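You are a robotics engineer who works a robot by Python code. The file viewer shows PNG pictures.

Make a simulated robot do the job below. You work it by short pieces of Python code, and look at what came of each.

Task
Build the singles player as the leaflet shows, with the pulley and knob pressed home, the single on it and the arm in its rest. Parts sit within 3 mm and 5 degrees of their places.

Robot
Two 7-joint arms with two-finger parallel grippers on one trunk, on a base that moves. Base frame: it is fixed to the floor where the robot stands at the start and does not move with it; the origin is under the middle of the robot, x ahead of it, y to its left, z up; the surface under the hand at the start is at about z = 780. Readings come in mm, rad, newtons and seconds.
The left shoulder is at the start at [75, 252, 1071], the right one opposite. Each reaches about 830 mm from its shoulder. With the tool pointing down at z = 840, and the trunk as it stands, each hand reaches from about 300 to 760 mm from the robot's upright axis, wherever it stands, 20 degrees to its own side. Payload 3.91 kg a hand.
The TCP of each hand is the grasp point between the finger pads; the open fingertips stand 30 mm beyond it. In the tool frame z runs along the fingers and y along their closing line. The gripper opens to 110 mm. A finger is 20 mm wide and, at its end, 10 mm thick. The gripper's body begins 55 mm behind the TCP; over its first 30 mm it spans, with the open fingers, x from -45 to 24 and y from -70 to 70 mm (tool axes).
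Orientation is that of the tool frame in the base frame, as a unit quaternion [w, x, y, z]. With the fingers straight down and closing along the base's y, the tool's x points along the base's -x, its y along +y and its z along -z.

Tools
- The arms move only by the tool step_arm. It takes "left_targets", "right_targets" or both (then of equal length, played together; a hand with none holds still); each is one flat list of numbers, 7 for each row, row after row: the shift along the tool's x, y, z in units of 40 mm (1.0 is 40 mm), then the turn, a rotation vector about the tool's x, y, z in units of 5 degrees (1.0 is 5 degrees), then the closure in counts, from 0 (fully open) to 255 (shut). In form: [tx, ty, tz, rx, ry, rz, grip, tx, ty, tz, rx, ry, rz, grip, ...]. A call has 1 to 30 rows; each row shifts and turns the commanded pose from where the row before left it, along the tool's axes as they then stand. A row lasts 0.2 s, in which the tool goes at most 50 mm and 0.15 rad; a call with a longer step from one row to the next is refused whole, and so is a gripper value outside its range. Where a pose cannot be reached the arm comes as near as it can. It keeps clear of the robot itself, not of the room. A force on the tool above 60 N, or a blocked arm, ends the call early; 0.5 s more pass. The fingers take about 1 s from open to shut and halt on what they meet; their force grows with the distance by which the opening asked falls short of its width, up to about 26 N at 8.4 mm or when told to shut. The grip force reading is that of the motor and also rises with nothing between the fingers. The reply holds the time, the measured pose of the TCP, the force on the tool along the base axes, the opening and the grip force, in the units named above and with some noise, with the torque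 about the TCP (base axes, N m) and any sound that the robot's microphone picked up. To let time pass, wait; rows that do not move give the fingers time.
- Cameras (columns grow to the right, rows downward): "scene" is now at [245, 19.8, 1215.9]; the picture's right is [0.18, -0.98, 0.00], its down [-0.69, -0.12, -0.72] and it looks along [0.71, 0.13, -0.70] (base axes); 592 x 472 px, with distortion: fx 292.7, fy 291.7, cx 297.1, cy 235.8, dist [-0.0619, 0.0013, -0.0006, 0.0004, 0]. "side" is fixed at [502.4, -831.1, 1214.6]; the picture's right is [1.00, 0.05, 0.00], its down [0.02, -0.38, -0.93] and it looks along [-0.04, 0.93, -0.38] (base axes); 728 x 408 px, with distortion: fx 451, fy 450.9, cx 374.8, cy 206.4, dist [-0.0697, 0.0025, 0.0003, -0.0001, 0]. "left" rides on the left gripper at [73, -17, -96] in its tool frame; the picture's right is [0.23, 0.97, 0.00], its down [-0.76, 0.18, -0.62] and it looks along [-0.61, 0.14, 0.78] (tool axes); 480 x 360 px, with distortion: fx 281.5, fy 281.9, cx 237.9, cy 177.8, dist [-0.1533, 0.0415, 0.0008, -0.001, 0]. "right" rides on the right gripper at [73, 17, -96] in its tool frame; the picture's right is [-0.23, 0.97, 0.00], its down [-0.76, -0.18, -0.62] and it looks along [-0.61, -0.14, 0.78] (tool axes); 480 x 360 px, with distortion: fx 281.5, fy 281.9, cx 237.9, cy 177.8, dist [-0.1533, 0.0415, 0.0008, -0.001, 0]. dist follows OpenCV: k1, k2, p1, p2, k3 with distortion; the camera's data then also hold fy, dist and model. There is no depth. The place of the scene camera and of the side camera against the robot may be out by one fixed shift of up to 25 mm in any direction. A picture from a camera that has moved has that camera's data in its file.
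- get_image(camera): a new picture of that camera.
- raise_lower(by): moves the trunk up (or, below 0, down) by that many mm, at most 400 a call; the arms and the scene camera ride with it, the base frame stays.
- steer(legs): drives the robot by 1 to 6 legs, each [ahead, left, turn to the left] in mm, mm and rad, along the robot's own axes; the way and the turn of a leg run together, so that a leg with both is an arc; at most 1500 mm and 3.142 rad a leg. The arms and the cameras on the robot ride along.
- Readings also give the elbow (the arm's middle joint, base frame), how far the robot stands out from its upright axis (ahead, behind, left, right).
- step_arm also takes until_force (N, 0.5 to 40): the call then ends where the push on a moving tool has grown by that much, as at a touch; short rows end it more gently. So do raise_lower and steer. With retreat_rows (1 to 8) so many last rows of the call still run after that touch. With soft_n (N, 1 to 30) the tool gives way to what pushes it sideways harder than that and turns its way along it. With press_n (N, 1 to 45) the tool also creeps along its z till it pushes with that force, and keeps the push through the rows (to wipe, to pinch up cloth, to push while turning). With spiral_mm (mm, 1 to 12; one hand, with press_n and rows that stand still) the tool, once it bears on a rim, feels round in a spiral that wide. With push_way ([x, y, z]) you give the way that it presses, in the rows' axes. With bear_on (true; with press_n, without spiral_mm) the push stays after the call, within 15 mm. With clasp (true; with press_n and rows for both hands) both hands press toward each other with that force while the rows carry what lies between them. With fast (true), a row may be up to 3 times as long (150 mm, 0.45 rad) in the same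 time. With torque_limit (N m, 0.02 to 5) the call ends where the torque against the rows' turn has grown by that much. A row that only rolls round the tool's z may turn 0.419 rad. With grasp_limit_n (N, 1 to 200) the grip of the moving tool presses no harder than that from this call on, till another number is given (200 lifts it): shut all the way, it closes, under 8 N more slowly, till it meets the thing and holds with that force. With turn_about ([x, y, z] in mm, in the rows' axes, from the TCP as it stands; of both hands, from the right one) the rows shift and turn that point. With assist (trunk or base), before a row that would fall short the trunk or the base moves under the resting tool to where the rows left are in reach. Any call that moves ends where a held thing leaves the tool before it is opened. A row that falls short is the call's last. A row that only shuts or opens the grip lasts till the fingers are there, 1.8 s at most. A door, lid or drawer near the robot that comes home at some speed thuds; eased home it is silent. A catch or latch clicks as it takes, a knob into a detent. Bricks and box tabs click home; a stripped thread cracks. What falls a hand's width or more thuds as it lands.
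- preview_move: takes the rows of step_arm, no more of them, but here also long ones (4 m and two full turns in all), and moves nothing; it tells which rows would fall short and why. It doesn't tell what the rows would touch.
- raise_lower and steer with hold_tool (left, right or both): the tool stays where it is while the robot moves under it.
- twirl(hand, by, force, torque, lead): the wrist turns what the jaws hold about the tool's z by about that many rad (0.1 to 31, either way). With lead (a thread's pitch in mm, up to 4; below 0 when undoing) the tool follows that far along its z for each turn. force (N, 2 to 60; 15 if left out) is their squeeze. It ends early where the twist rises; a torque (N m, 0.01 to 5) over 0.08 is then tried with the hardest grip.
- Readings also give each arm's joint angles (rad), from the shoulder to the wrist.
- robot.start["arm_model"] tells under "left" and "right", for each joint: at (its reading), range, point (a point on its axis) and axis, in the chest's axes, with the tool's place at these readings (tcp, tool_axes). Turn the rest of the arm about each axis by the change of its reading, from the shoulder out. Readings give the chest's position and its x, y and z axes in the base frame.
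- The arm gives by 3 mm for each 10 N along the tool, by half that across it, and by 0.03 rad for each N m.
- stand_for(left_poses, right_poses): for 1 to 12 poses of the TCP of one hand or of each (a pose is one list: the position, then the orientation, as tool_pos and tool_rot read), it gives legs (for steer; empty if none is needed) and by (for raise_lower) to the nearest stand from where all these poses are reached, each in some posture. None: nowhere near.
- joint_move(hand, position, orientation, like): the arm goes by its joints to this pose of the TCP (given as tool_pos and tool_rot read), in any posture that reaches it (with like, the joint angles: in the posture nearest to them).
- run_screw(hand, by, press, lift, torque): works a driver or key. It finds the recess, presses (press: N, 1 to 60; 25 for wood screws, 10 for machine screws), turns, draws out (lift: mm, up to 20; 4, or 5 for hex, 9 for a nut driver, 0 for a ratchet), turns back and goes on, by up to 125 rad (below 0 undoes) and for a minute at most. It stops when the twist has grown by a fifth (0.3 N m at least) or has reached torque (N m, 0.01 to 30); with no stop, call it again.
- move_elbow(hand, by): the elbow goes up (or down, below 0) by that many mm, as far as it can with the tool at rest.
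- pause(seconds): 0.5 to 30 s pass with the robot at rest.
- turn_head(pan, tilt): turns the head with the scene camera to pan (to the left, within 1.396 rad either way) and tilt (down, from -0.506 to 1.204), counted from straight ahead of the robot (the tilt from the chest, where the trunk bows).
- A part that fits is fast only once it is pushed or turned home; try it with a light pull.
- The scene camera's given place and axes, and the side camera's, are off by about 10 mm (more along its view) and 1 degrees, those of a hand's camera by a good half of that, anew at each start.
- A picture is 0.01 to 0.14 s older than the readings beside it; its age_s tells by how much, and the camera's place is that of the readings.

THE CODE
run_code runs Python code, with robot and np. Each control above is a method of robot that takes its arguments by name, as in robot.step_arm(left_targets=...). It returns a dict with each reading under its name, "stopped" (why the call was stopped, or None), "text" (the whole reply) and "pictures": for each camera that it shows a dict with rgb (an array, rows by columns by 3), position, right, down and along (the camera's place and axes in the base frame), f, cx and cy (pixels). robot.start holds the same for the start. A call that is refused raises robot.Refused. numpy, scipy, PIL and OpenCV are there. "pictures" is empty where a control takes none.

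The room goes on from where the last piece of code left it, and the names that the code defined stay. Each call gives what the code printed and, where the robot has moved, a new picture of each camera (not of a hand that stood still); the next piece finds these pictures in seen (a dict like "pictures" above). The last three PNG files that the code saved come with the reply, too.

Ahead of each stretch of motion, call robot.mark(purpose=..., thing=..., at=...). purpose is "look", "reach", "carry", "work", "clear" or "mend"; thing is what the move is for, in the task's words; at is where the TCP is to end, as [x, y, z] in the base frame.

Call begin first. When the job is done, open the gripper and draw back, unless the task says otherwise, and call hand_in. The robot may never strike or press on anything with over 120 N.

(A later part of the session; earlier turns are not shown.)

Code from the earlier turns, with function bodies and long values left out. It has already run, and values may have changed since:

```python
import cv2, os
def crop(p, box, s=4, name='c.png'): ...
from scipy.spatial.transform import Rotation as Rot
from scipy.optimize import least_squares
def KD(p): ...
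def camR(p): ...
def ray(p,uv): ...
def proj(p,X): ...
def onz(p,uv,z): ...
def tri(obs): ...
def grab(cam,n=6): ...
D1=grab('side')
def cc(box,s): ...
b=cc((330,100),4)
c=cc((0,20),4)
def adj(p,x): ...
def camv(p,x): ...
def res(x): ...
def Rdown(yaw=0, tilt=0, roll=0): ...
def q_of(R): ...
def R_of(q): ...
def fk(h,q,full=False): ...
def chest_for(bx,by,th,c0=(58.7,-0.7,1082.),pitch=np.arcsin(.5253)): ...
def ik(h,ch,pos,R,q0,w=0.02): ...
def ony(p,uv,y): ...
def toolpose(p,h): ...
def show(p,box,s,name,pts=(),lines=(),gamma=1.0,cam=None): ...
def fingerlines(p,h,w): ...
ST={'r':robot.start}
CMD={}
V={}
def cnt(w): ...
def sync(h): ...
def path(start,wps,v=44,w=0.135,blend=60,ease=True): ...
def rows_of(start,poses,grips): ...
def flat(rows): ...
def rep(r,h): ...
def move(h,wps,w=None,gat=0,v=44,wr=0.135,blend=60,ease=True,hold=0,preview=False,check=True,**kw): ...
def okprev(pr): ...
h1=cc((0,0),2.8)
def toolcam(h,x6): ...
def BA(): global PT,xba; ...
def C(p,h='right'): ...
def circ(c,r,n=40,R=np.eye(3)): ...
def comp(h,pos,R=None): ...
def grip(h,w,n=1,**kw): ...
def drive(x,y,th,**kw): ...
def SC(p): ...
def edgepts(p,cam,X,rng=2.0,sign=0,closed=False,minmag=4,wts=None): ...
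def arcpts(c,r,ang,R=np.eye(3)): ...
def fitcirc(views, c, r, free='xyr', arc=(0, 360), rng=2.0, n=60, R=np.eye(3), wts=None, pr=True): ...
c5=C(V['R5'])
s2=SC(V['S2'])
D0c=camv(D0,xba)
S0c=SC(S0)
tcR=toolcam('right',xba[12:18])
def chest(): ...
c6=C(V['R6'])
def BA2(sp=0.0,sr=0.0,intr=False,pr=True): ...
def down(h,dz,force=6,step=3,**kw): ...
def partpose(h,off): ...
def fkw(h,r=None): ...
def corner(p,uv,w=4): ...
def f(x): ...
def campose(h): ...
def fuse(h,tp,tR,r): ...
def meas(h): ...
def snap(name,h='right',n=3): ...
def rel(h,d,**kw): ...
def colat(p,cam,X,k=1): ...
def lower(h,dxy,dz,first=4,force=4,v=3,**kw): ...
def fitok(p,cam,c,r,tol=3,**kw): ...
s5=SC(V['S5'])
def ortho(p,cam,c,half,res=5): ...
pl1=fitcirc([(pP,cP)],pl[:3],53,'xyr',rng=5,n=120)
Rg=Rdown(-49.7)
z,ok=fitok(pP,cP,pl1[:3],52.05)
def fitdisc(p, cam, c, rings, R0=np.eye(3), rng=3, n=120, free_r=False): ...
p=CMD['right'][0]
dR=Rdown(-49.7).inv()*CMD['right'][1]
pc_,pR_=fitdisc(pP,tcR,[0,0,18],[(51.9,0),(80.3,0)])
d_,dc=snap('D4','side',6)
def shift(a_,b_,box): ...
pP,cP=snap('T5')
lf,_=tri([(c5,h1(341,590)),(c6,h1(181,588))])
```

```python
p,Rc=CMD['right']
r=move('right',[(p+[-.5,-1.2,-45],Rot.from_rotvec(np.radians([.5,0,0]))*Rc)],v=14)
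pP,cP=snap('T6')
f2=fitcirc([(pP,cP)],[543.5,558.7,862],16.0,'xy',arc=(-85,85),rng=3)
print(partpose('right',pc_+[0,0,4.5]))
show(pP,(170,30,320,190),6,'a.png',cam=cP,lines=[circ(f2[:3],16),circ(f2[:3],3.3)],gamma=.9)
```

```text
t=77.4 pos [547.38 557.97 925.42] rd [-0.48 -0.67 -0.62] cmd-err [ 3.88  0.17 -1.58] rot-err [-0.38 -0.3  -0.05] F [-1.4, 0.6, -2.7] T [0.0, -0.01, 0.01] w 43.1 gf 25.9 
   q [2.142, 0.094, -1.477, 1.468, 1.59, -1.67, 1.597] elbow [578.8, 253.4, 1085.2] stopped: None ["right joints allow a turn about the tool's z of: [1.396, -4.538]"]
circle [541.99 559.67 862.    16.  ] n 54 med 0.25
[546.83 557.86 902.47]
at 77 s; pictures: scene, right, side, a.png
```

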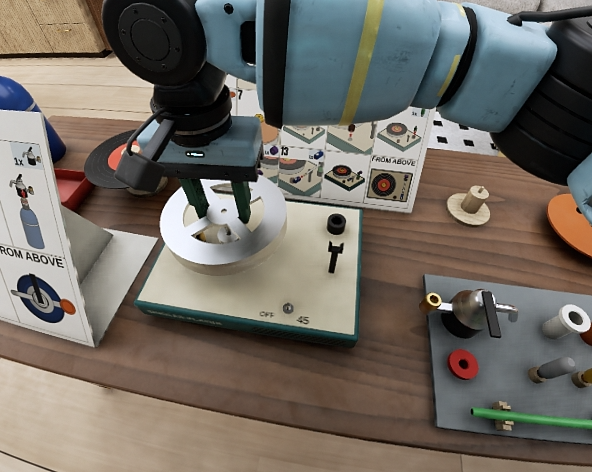

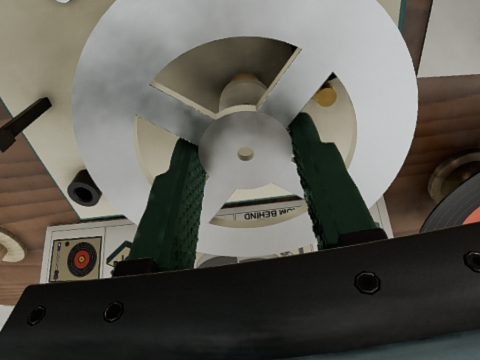

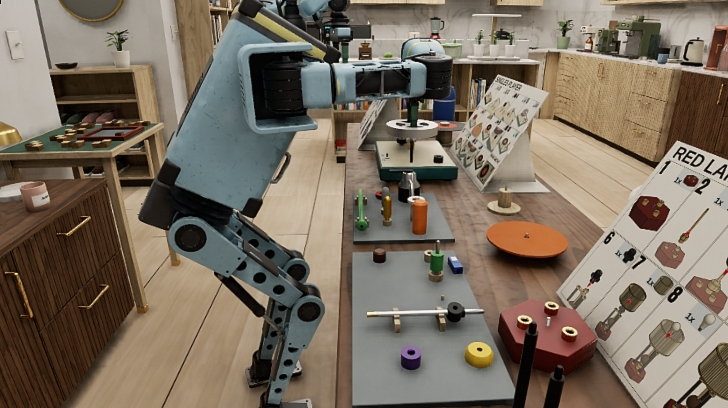

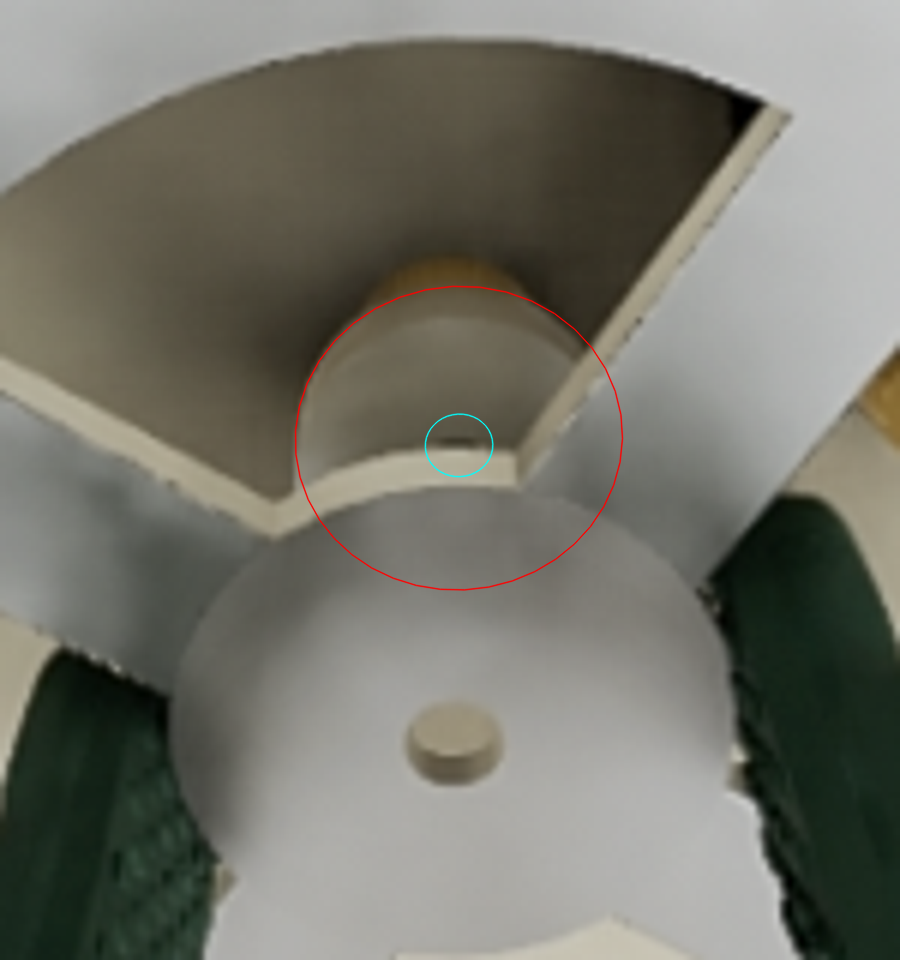

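```python
f2=fitcirc([(pP,cP)],[545.1,559.6,862],16.0,'xy',arc=(-90,50),rng=1.5)
f3=fitcirc([(pP,cP)],[545.1,559.6,862],16.0,'xy',arc=(-50,90),rng=1.5)
pu=fitcirc([(pP,cP)],[542.4,609,855],6.3,'xy',arc=(80,280),rng=2)
cur=partpose('right',pc_+[0,0,4.5]); dxy=np.array([544.9,559.4])-cur[:2]; print(dxy)
r=lower('right',dxy,46,first=2.5,force=6,v=3)
pP,cP=snap('T7'); show(pP,(170,60,320,200),6,'a.png',gamma=.9)
print(fitdisc(pP,tcR,pc_,[(51.9,0),(80.3,0)])[0])
```

```text
circle [545.   559.32 862.    16.  ] n 52 med 0.1
circle [544.99 559.3  862.    16.  ] n 56 med 0.1
circle [542.6 609.3 855.    6.3] n 60 med 0.1
[-1.93  1.54]
t=81.1 pos [543.75 559.7  885.23] rd [-0.25  0.5   0.57] cmd-err [2.18 0.36 4.23] rot-err [-0.39 -0.29 -0.03] F [-0.2, 0.1, -1.8] T [0.0, 0.01, -0.02] w 43.1 gf 25.9 
   q [2.108, 0.093, -1.532, 1.478, 1.557, -1.607, 1.606] elbow [578.3, 253.1, 1066.7] stopped: stopped in row 16 (right hand): the force on the tool changed by as much as was asked; the commanded pose now lies on the row's line, as far along as the tool got ["right joints allow a turn about the tool's z of: [1.396, -4.538]", "stopped in row 16 (right hand): the force on the tool changed by as much as was asked; the commanded pose now lies on the row's line, as far along as the tool got"]
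disc [ 0.43 -0.05 18.45] tilt [-0.16 -0.38] n 169 med 0.11
[ 0.43 -0.05 18.45]
at 81 s; pictures: scene, right, side, a.png
```

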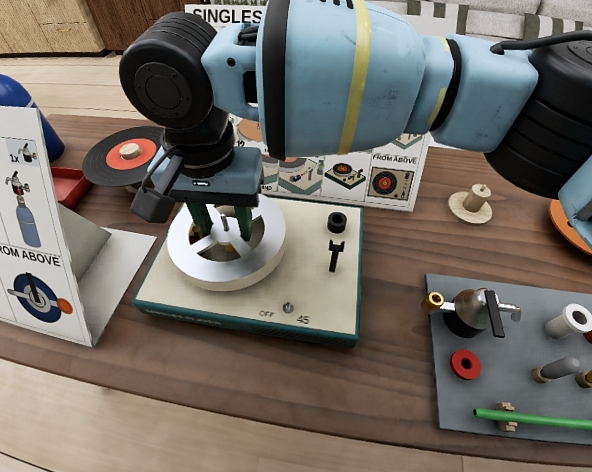

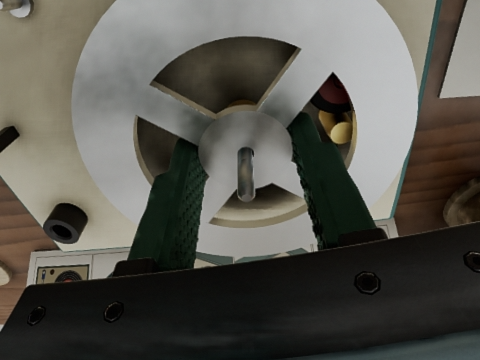

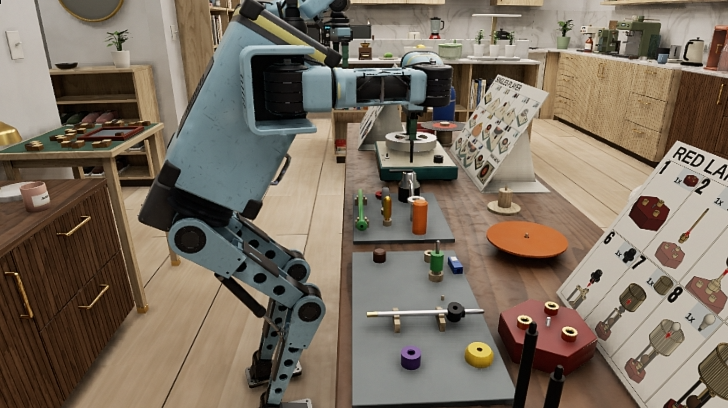

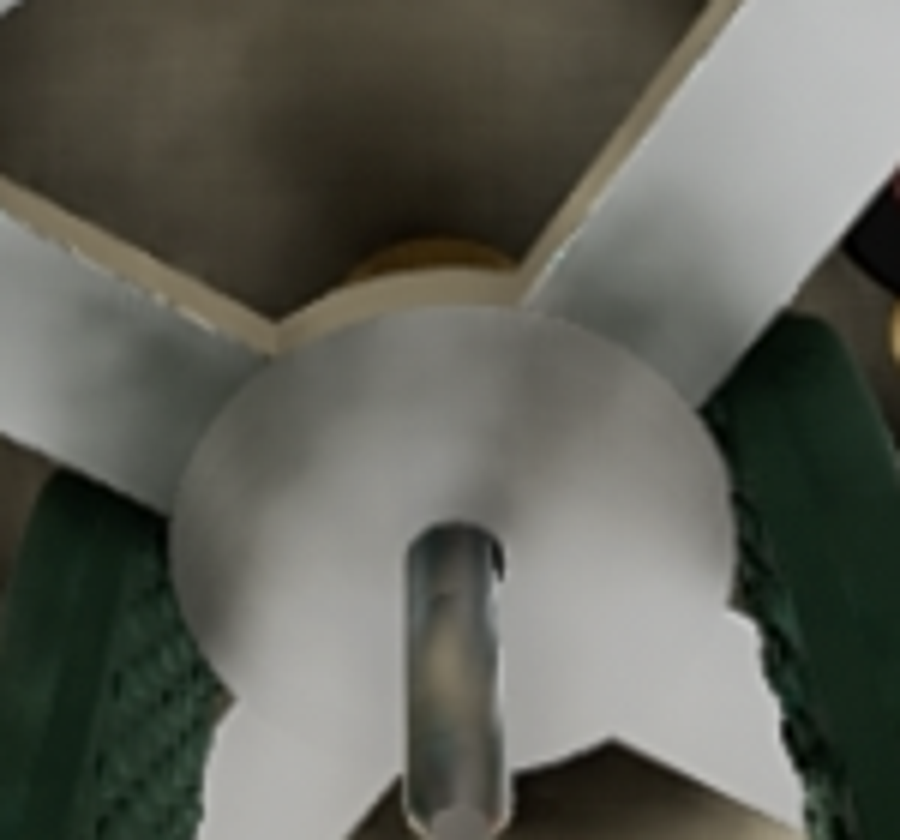

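```python
robot.mark(purpose='clear',thing='platter',at=[544,559,965])
r=grip('right',60)
pP,cP=snap('T8'); PLc,PLR=fitdisc(pP,cP,[544.3,559.3,866.8],[(51.9,0),(80.3,0)])
s,sc=snap('S10','scene'); d_,dc=snap('D5','side')
# single
X,_=tri([(s2,(390,243)),(s5,(130,150)),(D0c,f(853,250))]) if False else tri([(s2,(390,243)),(s5,(130,150)),(D0c,cc((350,95),9)(853,250)),(c6,h1(1270,618))]); print('boss',X,_)
sg=fitcirc([(V['S2'],s2),(V['S5'],s5),(V['R6'],c6),(V['T4'],C(V['T4']))],X-[0,0,7],87,'xyzr',rng=4,n=120)
for n_,cm in (('S2',s2),('S5',s5),('R6',c6),('T4',C(V['T4']))): fitcirc([(V[n_],cm)],sg[:3],45,'xyr',rng=4,n=90)
mt=fitcirc([(V[n_],C(V[n_])) for n_ in ('R0','R1','P1','T1')],[759.5,-24,812],77.5,'xyzr',rng=2.5,n=120,arc=(70,290))
q=cc((150,150),4.5)
for n_,u1,u2 in (('orange',q(794,482),b(360,409)),('white',q(622,503),b(346,397)),('gold',q(660,637),b(229,388)),('grey',q(469,620),b(222,350)),('head',q(255,425),b(315,287))): print(n_,tri([(S0c,u1),(D0c,u2)]))
print('tray1',onz(S0c,q(868,473),791),onz(S0c,q(876,975),791),'cab',onz(D0c,(128,303),0),'gt',onz(D0c,(143,312),0))
def boxl(x,y,z):
    P_=lambda i,j,k:[x[i],y[j],z[k]]
    return np.array([P_(*t) for t in [(0,0,0),(1,0,0),(1,1,0),(0,1,0),(0,0,0),(0,0,1),(1,0,1),(1,0,0),(1,0,1),(1,1,1),(1,1,0),(1,1,1),(0,1,1),(0,1,0),(0,1,1),(0,0,1)]],float)
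GB=[((-24,24),(-66,66),(-55,-110)),((-45,-24),(-25,25),(-55,-110)),((55,105),(-8,42),(-85,-130)),((-38,38),(-38,38),(-110,-150))]
tp,tR=pP['tool']
show(s,(90,0,340,280),4,'a.png',cam=sc,lines=[tp+tR.apply(boxl(*g_)) for g_ in GB],gamma=.6)
show(d_,(360,40,470,170),8,'b.png',cam=dc,lines=[tp+tR.apply(boxl(*g_)) for g_ in GB],gamma=.6)
tp,tR=V['I3']['tool']
show(V['D2'],(340,130,480,300),6,'c.png',cam=dc,lines=[tp+tR.apply(boxl(*g_)) for g_ in GB],gamma=.6)
```

```text
t=81.7 pos [543.9  559.67 885.34] rd [-0.1   0.53  0.56] cmd-err [ 0.15 -0.03  0.12] rot-err [ 0.01 -0.04  0.03] F [0.8, -0.5, 0.3] T [0.0, -0.03, -0.01] w 60.2 gf 0.1 
   q [2.108, 0.093, -1.532, 1.478, 1.557, -1.607, 1.604] elbow [579.9, 252.1, 1066.1] stopped: None ["right joints allow a turn about the tool's z of: [1.396, -4.538]"]
disc [543.05 559.45 866.62] tilt [ 0.23 -0.48] n 177 med 0.19
boss [667.84 803.52 866.8 ] [array([-0.9,  0.3]), array([-0.7, -0. ]), array([-0.1,  0.1]), array([-1.7,  1.9])]
circle [663.69 798.28 862.75  85.42] n 275 med 0.29
circle [662.83 798.4  862.75  44.02] n 90 med 0.09
circle [664.23 798.45 862.75  44.23] n 90 med 0.11
circle [661.49 799.67 862.75  43.31] n 42 med 0.09
circle [660.16 796.06 862.75  42.98] n 51 med 0.09
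circle [761.74 -23.45 811.79  77.56] n 267 med 0.3
orange (array([550.4 ,  28.35, 859.88]), [array([0. , 0.6]), array([ 0.3, -0.3])])
white (array([545.01,  87.39, 842.74]), [array([-0., -0.]), array([-0.,  0.])])
gold (array([482.15,  60.8 , 856.51]), [array([0. , 0.2]), array([ 0.1, -0.1])])
grey (array([476.41, 120.6 , 856.33]), [array([0. , 0.2]), array([ 0.1, -0.1])])
head (array([530.8 , 214.28, 866.53]), [array([0.1, 1.5]), array([ 0.7, -0.7])])
tray1 [624.38   2.32 791.  ] [418.12 -19.56 791.  ] cab [-727.23  828.      0.  ] gt [-619.36  766.83    0.  ]
at 82 s; pictures: scene, right, side, a.png, b.png, c.png
```

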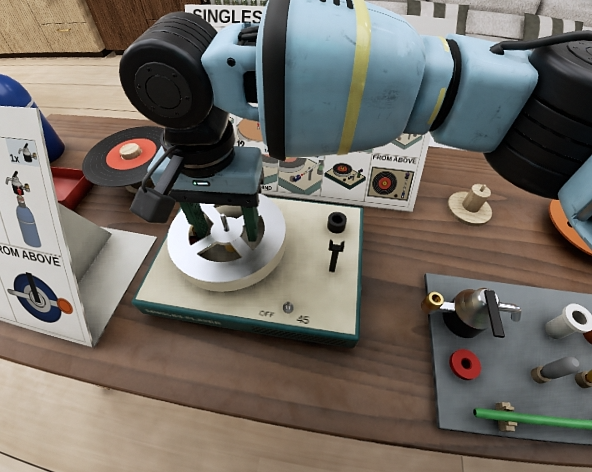

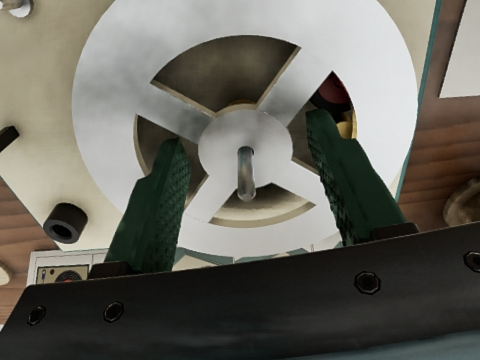

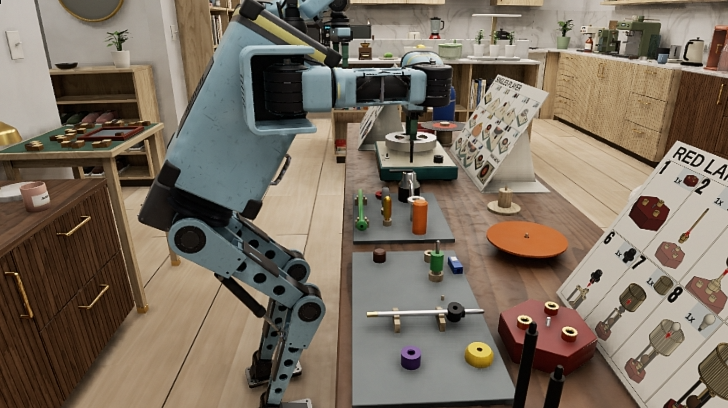

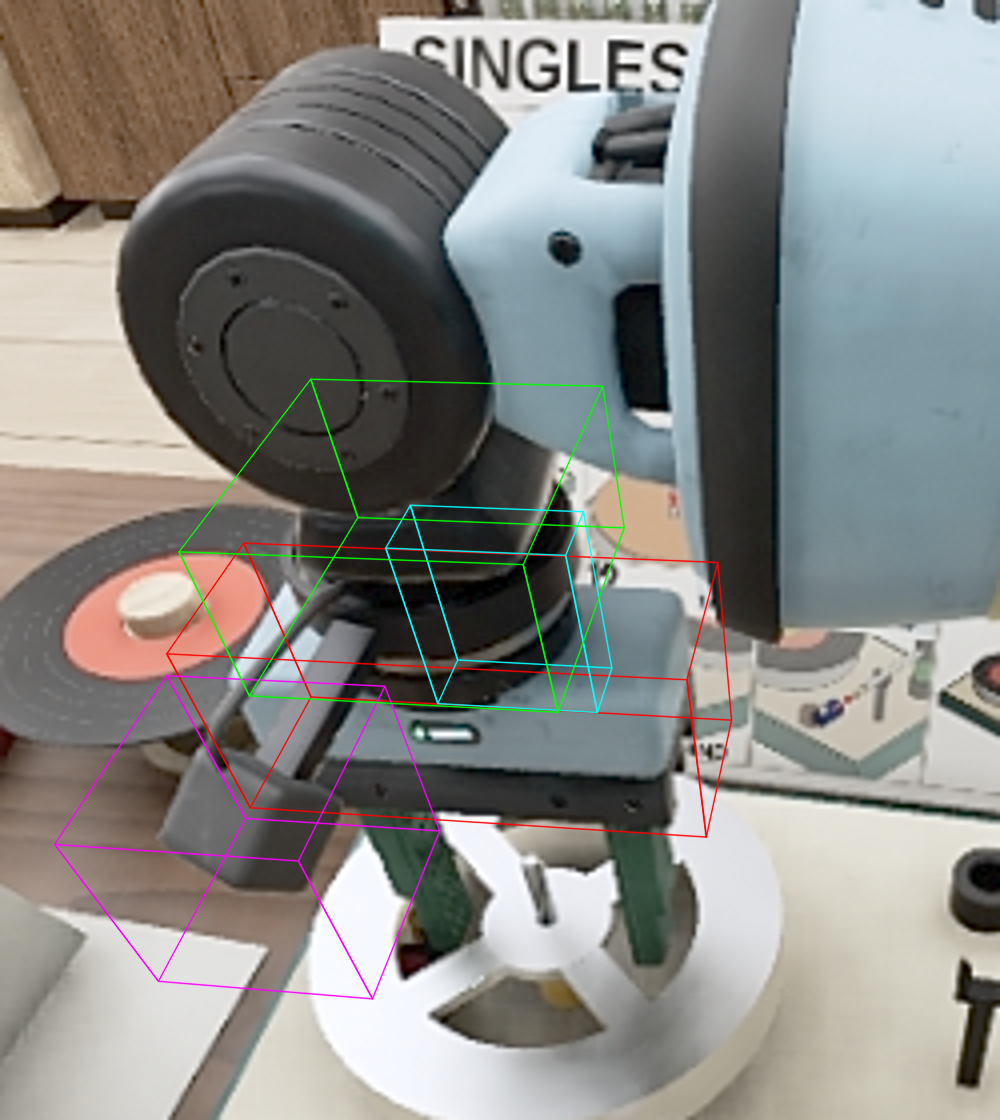

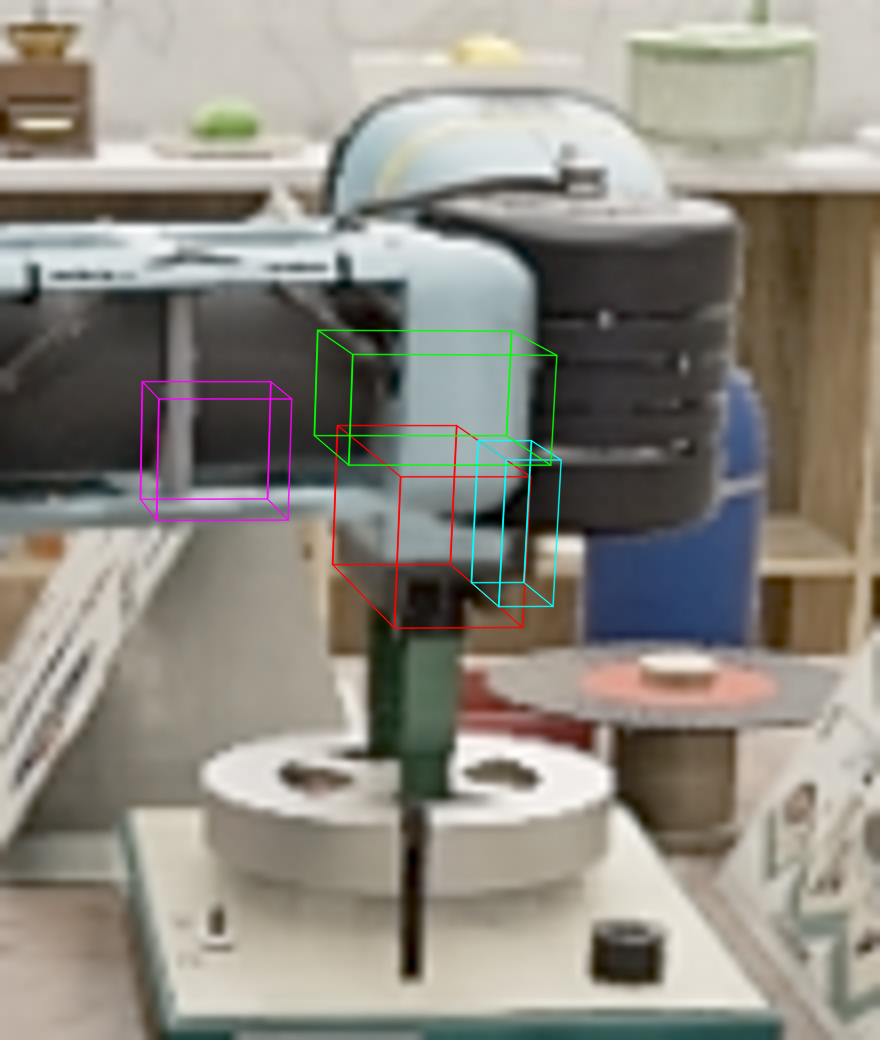

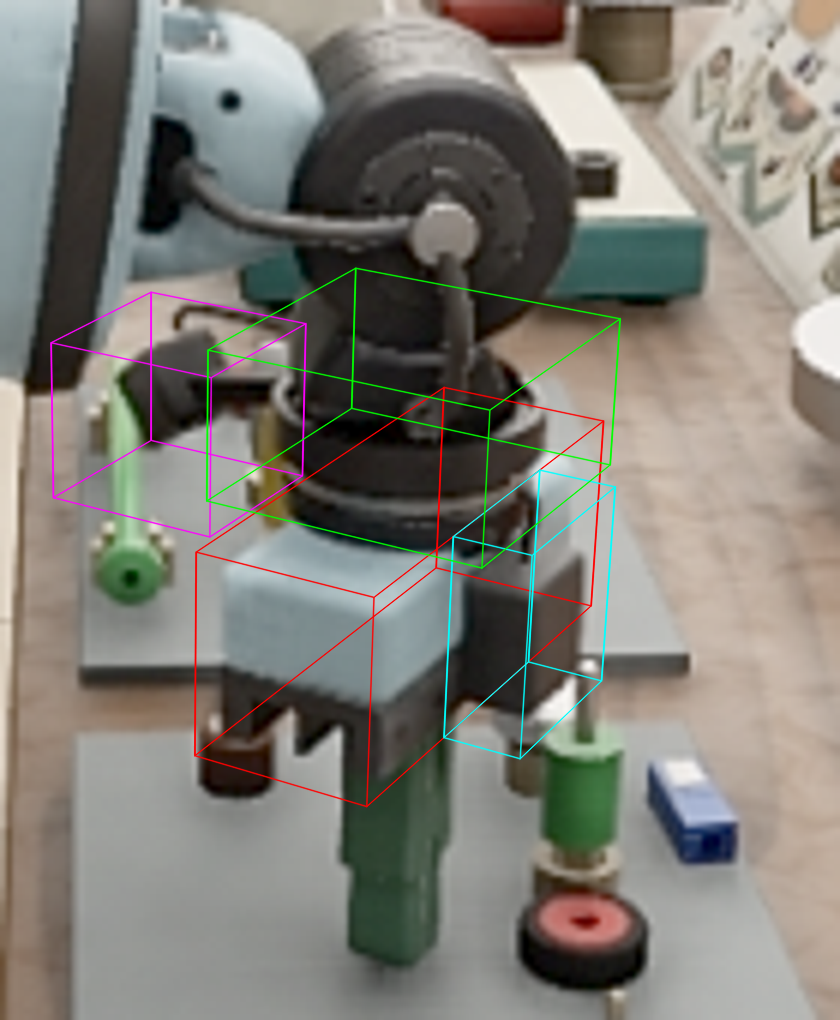

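```python
def Rside(hd,th): return Rdown(hd,90-th,-90)
def edgepose(c,zu,t,rs,rtip,hd,th):
    # TCP when the disc (underside zu, thickness t) is tipped by th about the far edge of its column (radius rs)
    R=Rside(hd,th); f_=np.array([np.cos(np.radians(hd)),np.sin(np.radians(hd)),0])
    piv=np.array([c[0],c[1],zu])+rs*f_
    return piv-R.apply([0,t/2,rs+rtip+30]),R
Pm,Rm_=edgepose([760.5,-23.7],807.8,4,15,56,6,17); print(Pm)
Ps,Rs_=edgepose([665,801],858,1.5,29,65,74,17); print(Ps)
Rp=Rside(28,4); Pp=np.array([544,559.3,886])-Rp.apply([0,0,86]); print(Pp)
def simik(ch,start,wps,q,step=2,**kw):
    for i,(pp,RR) in enumerate(path(start,wps,**kw)):
        q,er,mar,el=ik('right',ch,pp,RR,q,w=.1)
        if i%step==0: print(pp,q,round(er,1),round(mar,2),el)
    print(pp,q,round(er,1),round(mar,2),el,'END'); return q
ch=chest_for(50,260,.45); q=np.array(ST['r']['right_joint angles'])
st0=(np.array([472,517,965.]),Rdown(13.5)); q=ik('right',ch,*st0,q,w=.1)[0]
q1=simik(ch,st0,[([620,300,985],Rdown(0,25,-25)),([665,0,960],Rside(6,22)),(Pm+[-28,-3,9],Rm_),(Pm,None)],q,3)
q2=simik(ch,(Pm,Rm_),[(Pm+[0,0,130],None),([680,250,1000],Rside(15,10)),([490,500,985],Rside(28,6)),(Pp,Rp)],q1,3)
q3=simik(ch,(Pp,Rp),[(Pp+[0,0,100],None),(Ps+[0,0,80],Rs_),(Ps,Rs_)],q2,3)
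```

```text
[679.94 -32.17 839.24]
[640.37 715.1  894.97]
[468.25 519.02 892.  ]
[481.48 503.1  966.28] [ 2.27  0.12 -1.5   1.49  1.68 -1.68  1.59] 0.0 0.33 [ 529.08  201.43 1121.96]
[547.84 405.8  975.25] [ 2.36  0.42 -1.59  1.78  1.58 -1.66  1.47] 0.0 0.35 [ 551.68  103.02 1145.77]
[613.51 298.28 982.63] [ 2.41  0.75 -1.65  2.02  1.38 -1.64  1.25] 0.0 0.37 [ 545.59   -9.9  1143.4 ]
[632.39 217.4  978.12] [ 2.47  0.97 -1.78  2.22  1.14 -1.66  0.93] 0.0 0.29 [ 521.96  -78.69 1138.78]
[644.85 134.3  971.19] [ 2.5   1.27 -1.9   2.41  0.81 -1.59  0.52] 0.0 0.1 [ 470.65 -161.34 1108.96]
[657.25  51.39 964.04] [ 2.46  1.68 -1.96  2.49  0.45 -1.29  0.01] 0.0 0.03 [ 370.55 -236.56 1058.29]
[658.87 -16.41 907.65] [ 2.39  1.96 -2.16  2.4   0.   -0.83 -0.11] 0.0 0.12 [ 279.27 -261.91 1027.94]
[679.94 -32.17 839.24] [ 2.17  1.8  -2.25  2.2  -0.47 -0.81  0.4 ] 0.0 0.31 [ 325.55 -253.5  1050.26]
[679.94 -32.17 839.24] [ 2.17  1.8  -2.25  2.2  -0.47 -0.81  0.4 ] 0.0 0.31 [ 325.55 -253.5  1050.26] END
[679.94 -32.17 856.57] [ 2.15  1.83 -2.17  2.23 -0.4  -0.79  0.33] 0.0 0.28 [ 316.64 -256.26 1053.07]
[679.95  -2.66 967.17] [ 2.12  1.88 -1.76  2.4   0.12 -0.85 -0.07] 0.0 0.12 [ 304.68 -259.79 1065.91]
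[679.97 125.35 986.41] [ 2.14  1.49 -1.76  2.45  0.07 -1.21  0.03] 0.0 0.06 [ 421.8  -206.82 1066.79]
[668.63 253.39 997.84] [ 2.1   1.06 -1.7   2.37  0.05 -1.48  0.08] 0.0 0.14 [ 517.44 -101.51 1063.18]
[596.02 360.5  993.37] [ 1.96  0.68 -1.59  2.35 -0.03 -1.76  0.03] 0.0 0.16 [ 555.42   16.44 1025.65]
[517.46 463.78 986.43] [ 1.69  0.28 -1.42  2.2  -0.28 -1.86 -0.24] 0.0 0.15 [525.47 138.07 937.59]
[471.48 516.2  905.79] [ 1.33  0.1  -1.4   1.99 -0.68 -1.67 -0.33] 0.0 0.34 [444.2  165.03 836.95]
[468.25 519.02 892.  ] [ 1.31  0.1  -1.42  1.96 -0.71 -1.65 -0.3 ] 0.0 0.36 [439.01 163.96 831.82] END
[468.25 519.02 909.18] [ 1.32  0.09 -1.39  1.98 -0.7  -1.66 -0.35] 0.0 0.34 [439.56 168.74 834.34]
[498.38 553.34 988.22] [ 1.41  0.03 -1.16  1.99 -0.45 -1.53 -0.57] 0.0 0.43 [455.05 194.07 862.75]
[579.48 645.73 981.  ] [ 1.61  0.07 -1.08  1.57  0.09 -0.92 -0.75] 0.0 0.47 [493.56 198.77 918.58]
[640.31 715.04 937.93] [ 1.83 -0.06 -1.26  0.9   0.99 -0.37 -1.41] 0.0 0.35 [495.45 246.66 986.03]
[640.37 715.1  894.97] [ 1.78 -0.07 -1.3   0.83  1.04 -0.28 -1.48] 0.0 0.33 [487.05 250.1  969.19] END
at 82 s; pictures: none, as the robot has not moved
```

```python
SB=(-40,440,.22)
ch=chest_for(*SB); q=np.array(ST['r']['right_joint angles'])
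def after(p,R,to):
    bx,by,bt=ST['r']['robot x, y, heading']; dR=Rot.from_euler('z',to[2]-bt)
    return dR.apply(np.array(p,float)-[bx,by,0])+[to[0],to[1],0], dR*R
st0=after([544,559,965],Rdown(10),SB); print(st0[0]); q=ik('right',ch,*st0,q,w=.1)[0]
q1=simik(ch,st0,[([570,330,985],Rdown(0,28,-30)),([645,-10,970],Rside(6,22)),(Pm+[-28,-3,9],Rm_),(Pm,None)],q,3)
q2=simik(ch,(Pm,Rm_),[(Pm+[0,0,130],None),([620,250,1000],Rside(15,10)),([480,505,985],Rside(28,6)),(Pp,Rp)],q1,3)
q3=simik(ch,(Pp,Rp),[(Pp+[0,0,100],None),(Ps+[0,0,80],Rs_),(Ps,Rs_)],q2,3)
```

```text
[429.29 593.59 965.  ]
[437.32 578.54 966.14] [ 2.27  0.12 -1.5   1.49  1.68 -1.68  1.57] 0.0 0.33 [ 413.17  273.68 1121.65]
[493.56 473.19 974.14] [ 2.33  0.41 -1.57  1.74  1.55 -1.65  1.29] 0.0 0.36 [ 414.78  173.6  1136.43]
[553.17 359.96 982.41] [ 2.32  0.75 -1.57  1.9   1.33 -1.58  0.9 ] 0.0 0.43 [ 386.77   67.72 1124.19]
[586.64 254.55 981.67] [ 2.28  1.03 -1.56  2.02  1.08 -1.48  0.46] 0.0 0.49 [ 336.97  -12.07 1101.41]
[609.29 151.88 977.14] [ 2.08  1.32 -1.44  2.07  0.84 -1.23 -0.01] 0.0 0.45 [ 265.74  -73.67 1071.19]
[631.94  49.21 972.61] [ 1.98  1.56 -1.45  1.95  0.75 -0.73 -0.45] 0.0 0.57 [ 195.53 -106.78 1069.98]
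[648.48 -22.62 908.94] [ 1.88  1.59 -1.63  1.7   0.18 -0.23 -0.14] 0.0 0.81 [ 183.8  -110.41 1064.07]
[679.94 -32.17 839.24] [ 1.63  1.43 -1.55  1.46 -0.88 -0.23  0.92] 0.0 1.01 [ 227.34  -92.06 1035.11]
[679.94 -32.17 839.24] [ 1.63  1.43 -1.55  1.46 -0.88 -0.23  0.92] 0.0 1.01 [ 227.34  -92.06 1035.11] END
[679.94 -32.17 856.18] [ 1.7   1.45 -1.59  1.49 -0.74 -0.2   0.78] 0.0 0.98 [ 222.9   -94.82 1042.19]
[674.37  -5.96 965.57] [ 2.18  1.55 -1.79  1.68  0.52 -0.27 -0.48] 0.0 0.78 [ 198.76 -105.66 1067.33]
[648.46 116.03 985.4 ] [ 2.16  1.48 -1.74  1.98  0.2  -0.54 -0.15] 0.0 0.53 [ 218.8   -97.97 1068.63]
[619.31 238.96 997.29] [ 2.13  1.29 -1.71  2.17  0.06 -0.84 -0.01] 0.0 0.34 [ 274.96  -67.68 1067.66]
[563.59 352.75 993.96] [ 2.02  1.05 -1.63  2.32 -0.02 -1.14  0.02] 0.0 0.2 [ 334.93  -15.24 1049.47]
[502.55 463.88 986.82] [ 1.92  0.71 -1.59  2.34 -0.1  -1.4  -0.01] 0.0 0.17 [ 391.16   78.32 1016.31]
[470.   516.94 905.85] [ 1.71  0.52 -1.69  2.21 -0.41 -1.45  0.03] 0.0 0.3 [389.27 132.92 946.69]
[468.25 519.02 892.  ] [ 1.68  0.51 -1.71  2.19 -0.46 -1.44  0.05] 0.0 0.33 [385.63 134.96 937.12] END
[468.25 519.02 909.18] [ 1.71  0.52 -1.68  2.22 -0.41 -1.46  0.02] 0.0 0.3 [389.29 135.21 945.36]
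[498.38 553.34 988.22] [ 1.89  0.51 -1.54  2.17 -0.09 -1.26 -0.09] 0.0 0.34 [ 408.48  140.88 1001.95]
[579.48 645.73 981.  ] [ 2.07  0.38 -1.65  1.63  0.23 -0.49 -0.24] 0.0 0.78 [ 421.86  187.59 1052.19]
[640.31 715.04 937.93] [ 2.18  0.01 -2.04  0.87  0.38  0.27 -0.11] 0.0 0.41 [ 409.28  305.   1078.12]
[640.37 715.1  894.97] [ 2.08 -0.01 -2.    0.8   0.37  0.29 -0.19] 0.0 0.4 [ 406.38  310.93 1044.36] END
at 82 s; pictures: none, as the robot has not moved
```

```python
p=CMD['right'][0]
r=move('right',[(p+[0,0,85],None),([560,510,978],Rdown(10))],blend=25)
robot.mark(purpose='reach',thing='mat',at=[float(v) for v in Pm])
r=drive(*SB)
r=move('right',[([570,330,990],Rdown(0,28,-30)),([632,-25,980],Rside(6,22)),([635,-37,910],Rm_)],w=66,blend=[100,45])
pM,cM=snap('M1')
m1=fitcirc([(pM,cM)],[760.5,-23.7,811.8],77.5,'xyz',rng=3,n=120)
show(pM,(0,0,480,300),2.8,'a.png',cam=cM,lines=[circ([760.5,-23.7,811.8],77.5),circ([760.5,-23.7,807.8],77.5)],gamma=.7)
d_,dc=snap('D6','side'); crop(d_,(340,130,600,330),5,'b.png')
```

```text
t=83.1 pos [559.37 507.79 979.37] rd [ 0.93 -0.59 -0.07] cmd-err [-0.63 -2.21  1.37] rot-err [ 0.13 -0.18 -0.06] F [0.7, 0.1, 0.6] T [0.04, 0.0, -0.02] w 60.2 gf 0.0 
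   q [2.239, 0.239, -1.417, 1.606, 1.686, -1.744, 1.604] elbow [585.5, 206.1, 1111.5] stopped: None ["right joints allow a turn about the tool's z of: [1.396, -4.538]"]
base [-43.9, 435.1, 0.217] None L [ 233.88  942.71 1085.18]
t=85.1 pos [437.88 532.73 979.49] rd [ 0.62 -0.73 -0.69] cmd-err [0. 0. 0.] rot-err [0. 0. 0.] F [-0.2, -0.1, -0.5] T [0.01, 0.02, -0.02] w 60.2 gf 0.0 
   q [2.238, 0.237, -1.417, 1.604, 1.684, -1.747, 1.604] elbow [414.3, 230.3, 1110.9] stopped: None []
t=89.4 pos [634.5  -34.72 911.1 ] rd [-0.6   1.32 -0.7 ] cmd-err [-0.5   2.28  1.1 ] rot-err [-0.12 -0.12  0.08] F [0.2, -0.7, 0.5] T [-0.02, 0.0, 0.03] w 66.1 gf 0.0 
   q [2.302, 1.635, -2.042, 1.719, -0.003, -0.199, 0.005] elbow [164.8, -117.6, 1057.0] stopped: None ["right joints allow a turn about the tool's z of: [3.316, -3.142]"]
circle [760.17 -24.91 808.74  77.5 ] n 75 med 0.11
at 89 s; pictures: scene, right, left, side, a.png, b.png
```

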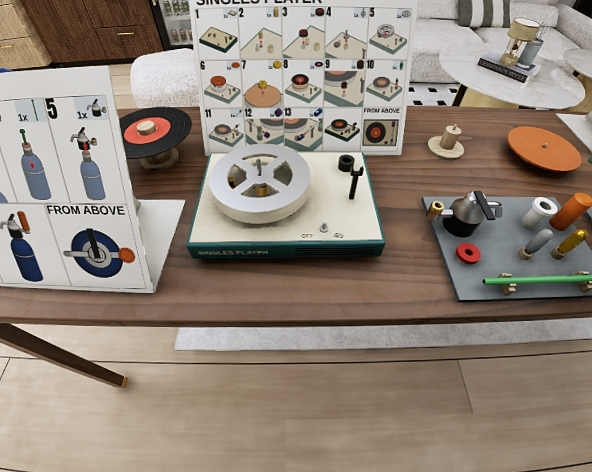

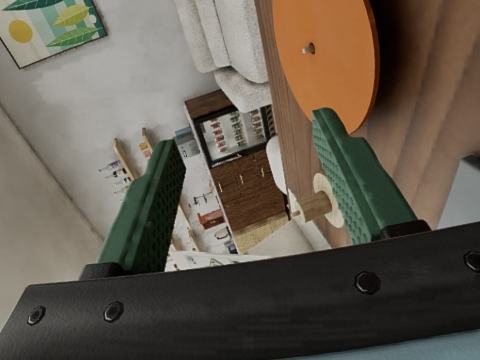

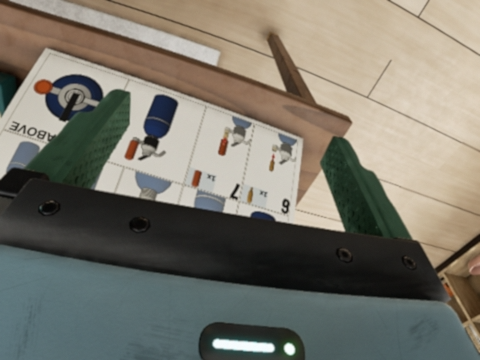

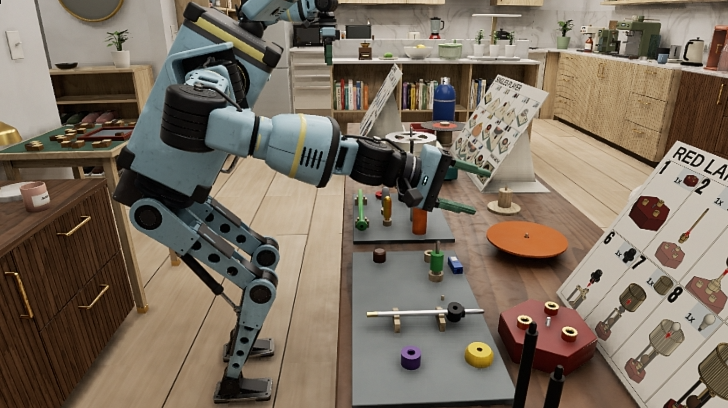

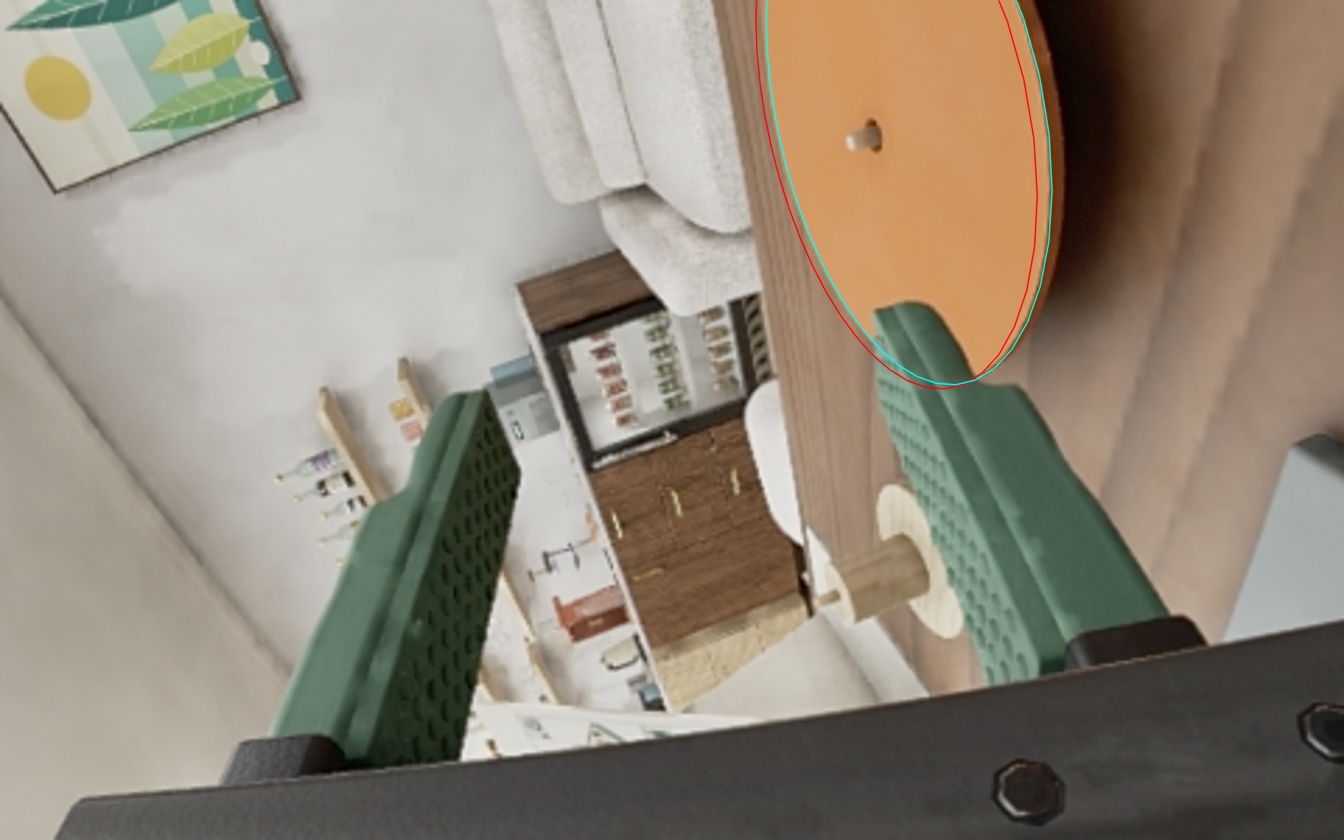

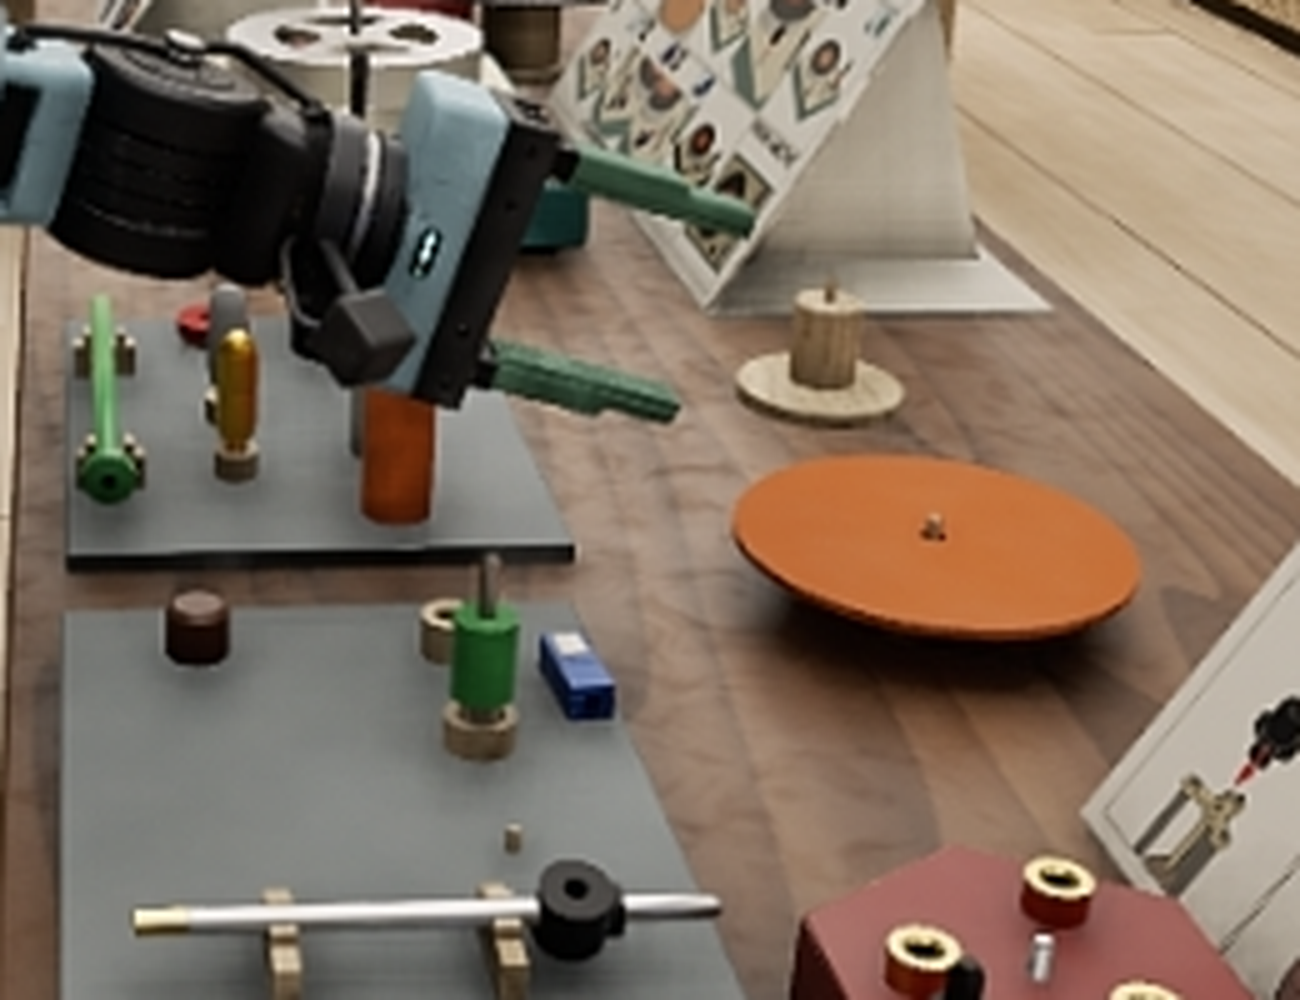

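```python
print('pin',tri([(cM,h1(853,143)),(C(V['R1']),h1(1272,513)),(C(V['R0']),c(1009,818))]))
print('hole',tri([(cM,h1(874,136)),(C(V['R1']),h1(1263,504))]))
print('tray1 corner',tri([(cM,h1(1296,443)),(C(V['R1']),h1(1264,132))]),tri([(cM,h1(1328,434)),(C(V['R1']),h1(1250,124))]))
hm=fitcirc([(pM,cM)],onz(cM,h1(874,136),809.3),4.3,'xyr',rng=1.5,arc=(-120,120))
Pm,Rm_=edgepose([760.3,-24.6],805.6,4,15,55,6,17); print(Pm)
pre=Pm+[-27,-2.8,3]
r=move('right',[comp('right',pre+[-2,0,25],Rm_),comp('right',pre,Rm_)],w=63,v=14,blend=15)
pM,cM=snap('M2')
show(pM,(160,0,480,280),4,'a.png',cam=cM,lines=[circ([760.3,-24.6,809.6],77.5),circ([760.3,-24.6,805.6],77.5)],gamma=.6)
d_,dc=snap('D7','side'); crop(d_,(380,170,540,300),8,'b.png')
```

```text
pin (array([761.75, -23.68, 816.63]), [array([-1.7,  0.8]), array([-1.6, -0.5]), array([ 0.3, -0.2])])
hole (array([783.14, -14.47, 795.63]), [array([0.1, 0.2]), array([-0.1,  0.1])])
tray1 corner (array([628.16,   7.43, 779.65]), [array([-1.6, -0.2]), array([-0.6, -0.8])]) (array([626.77,   6.95, 772.39]), [array([-2.6, -0.1]), array([-1. , -1.1])])
circle [759.23 -25.45 809.3    4.92] n 60 med 0.09
[680.69 -32.97 836.75]
t=91.4 pos [651.98 -37.58 838.99] rd [-0.38  0.18  0.31] cmd-err [-2.21  0.47  0.34] rot-err [-0.17 -0.25  0.16] F [-0.1, -1.2, 0.1] T [-0.02, -0.02, 0.0] w 63.2 gf 0.1 
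   q [2.187, 1.477, -2.185, 1.55, -0.955, -0.305, 1.047] elbow [210.8, -103.6, 1057.5] stopped: None ["right joints allow a turn about the tool's z of: [2.094, -4.189]"]
at 91 s; pictures: scene, right, side, a.png, b.png
```

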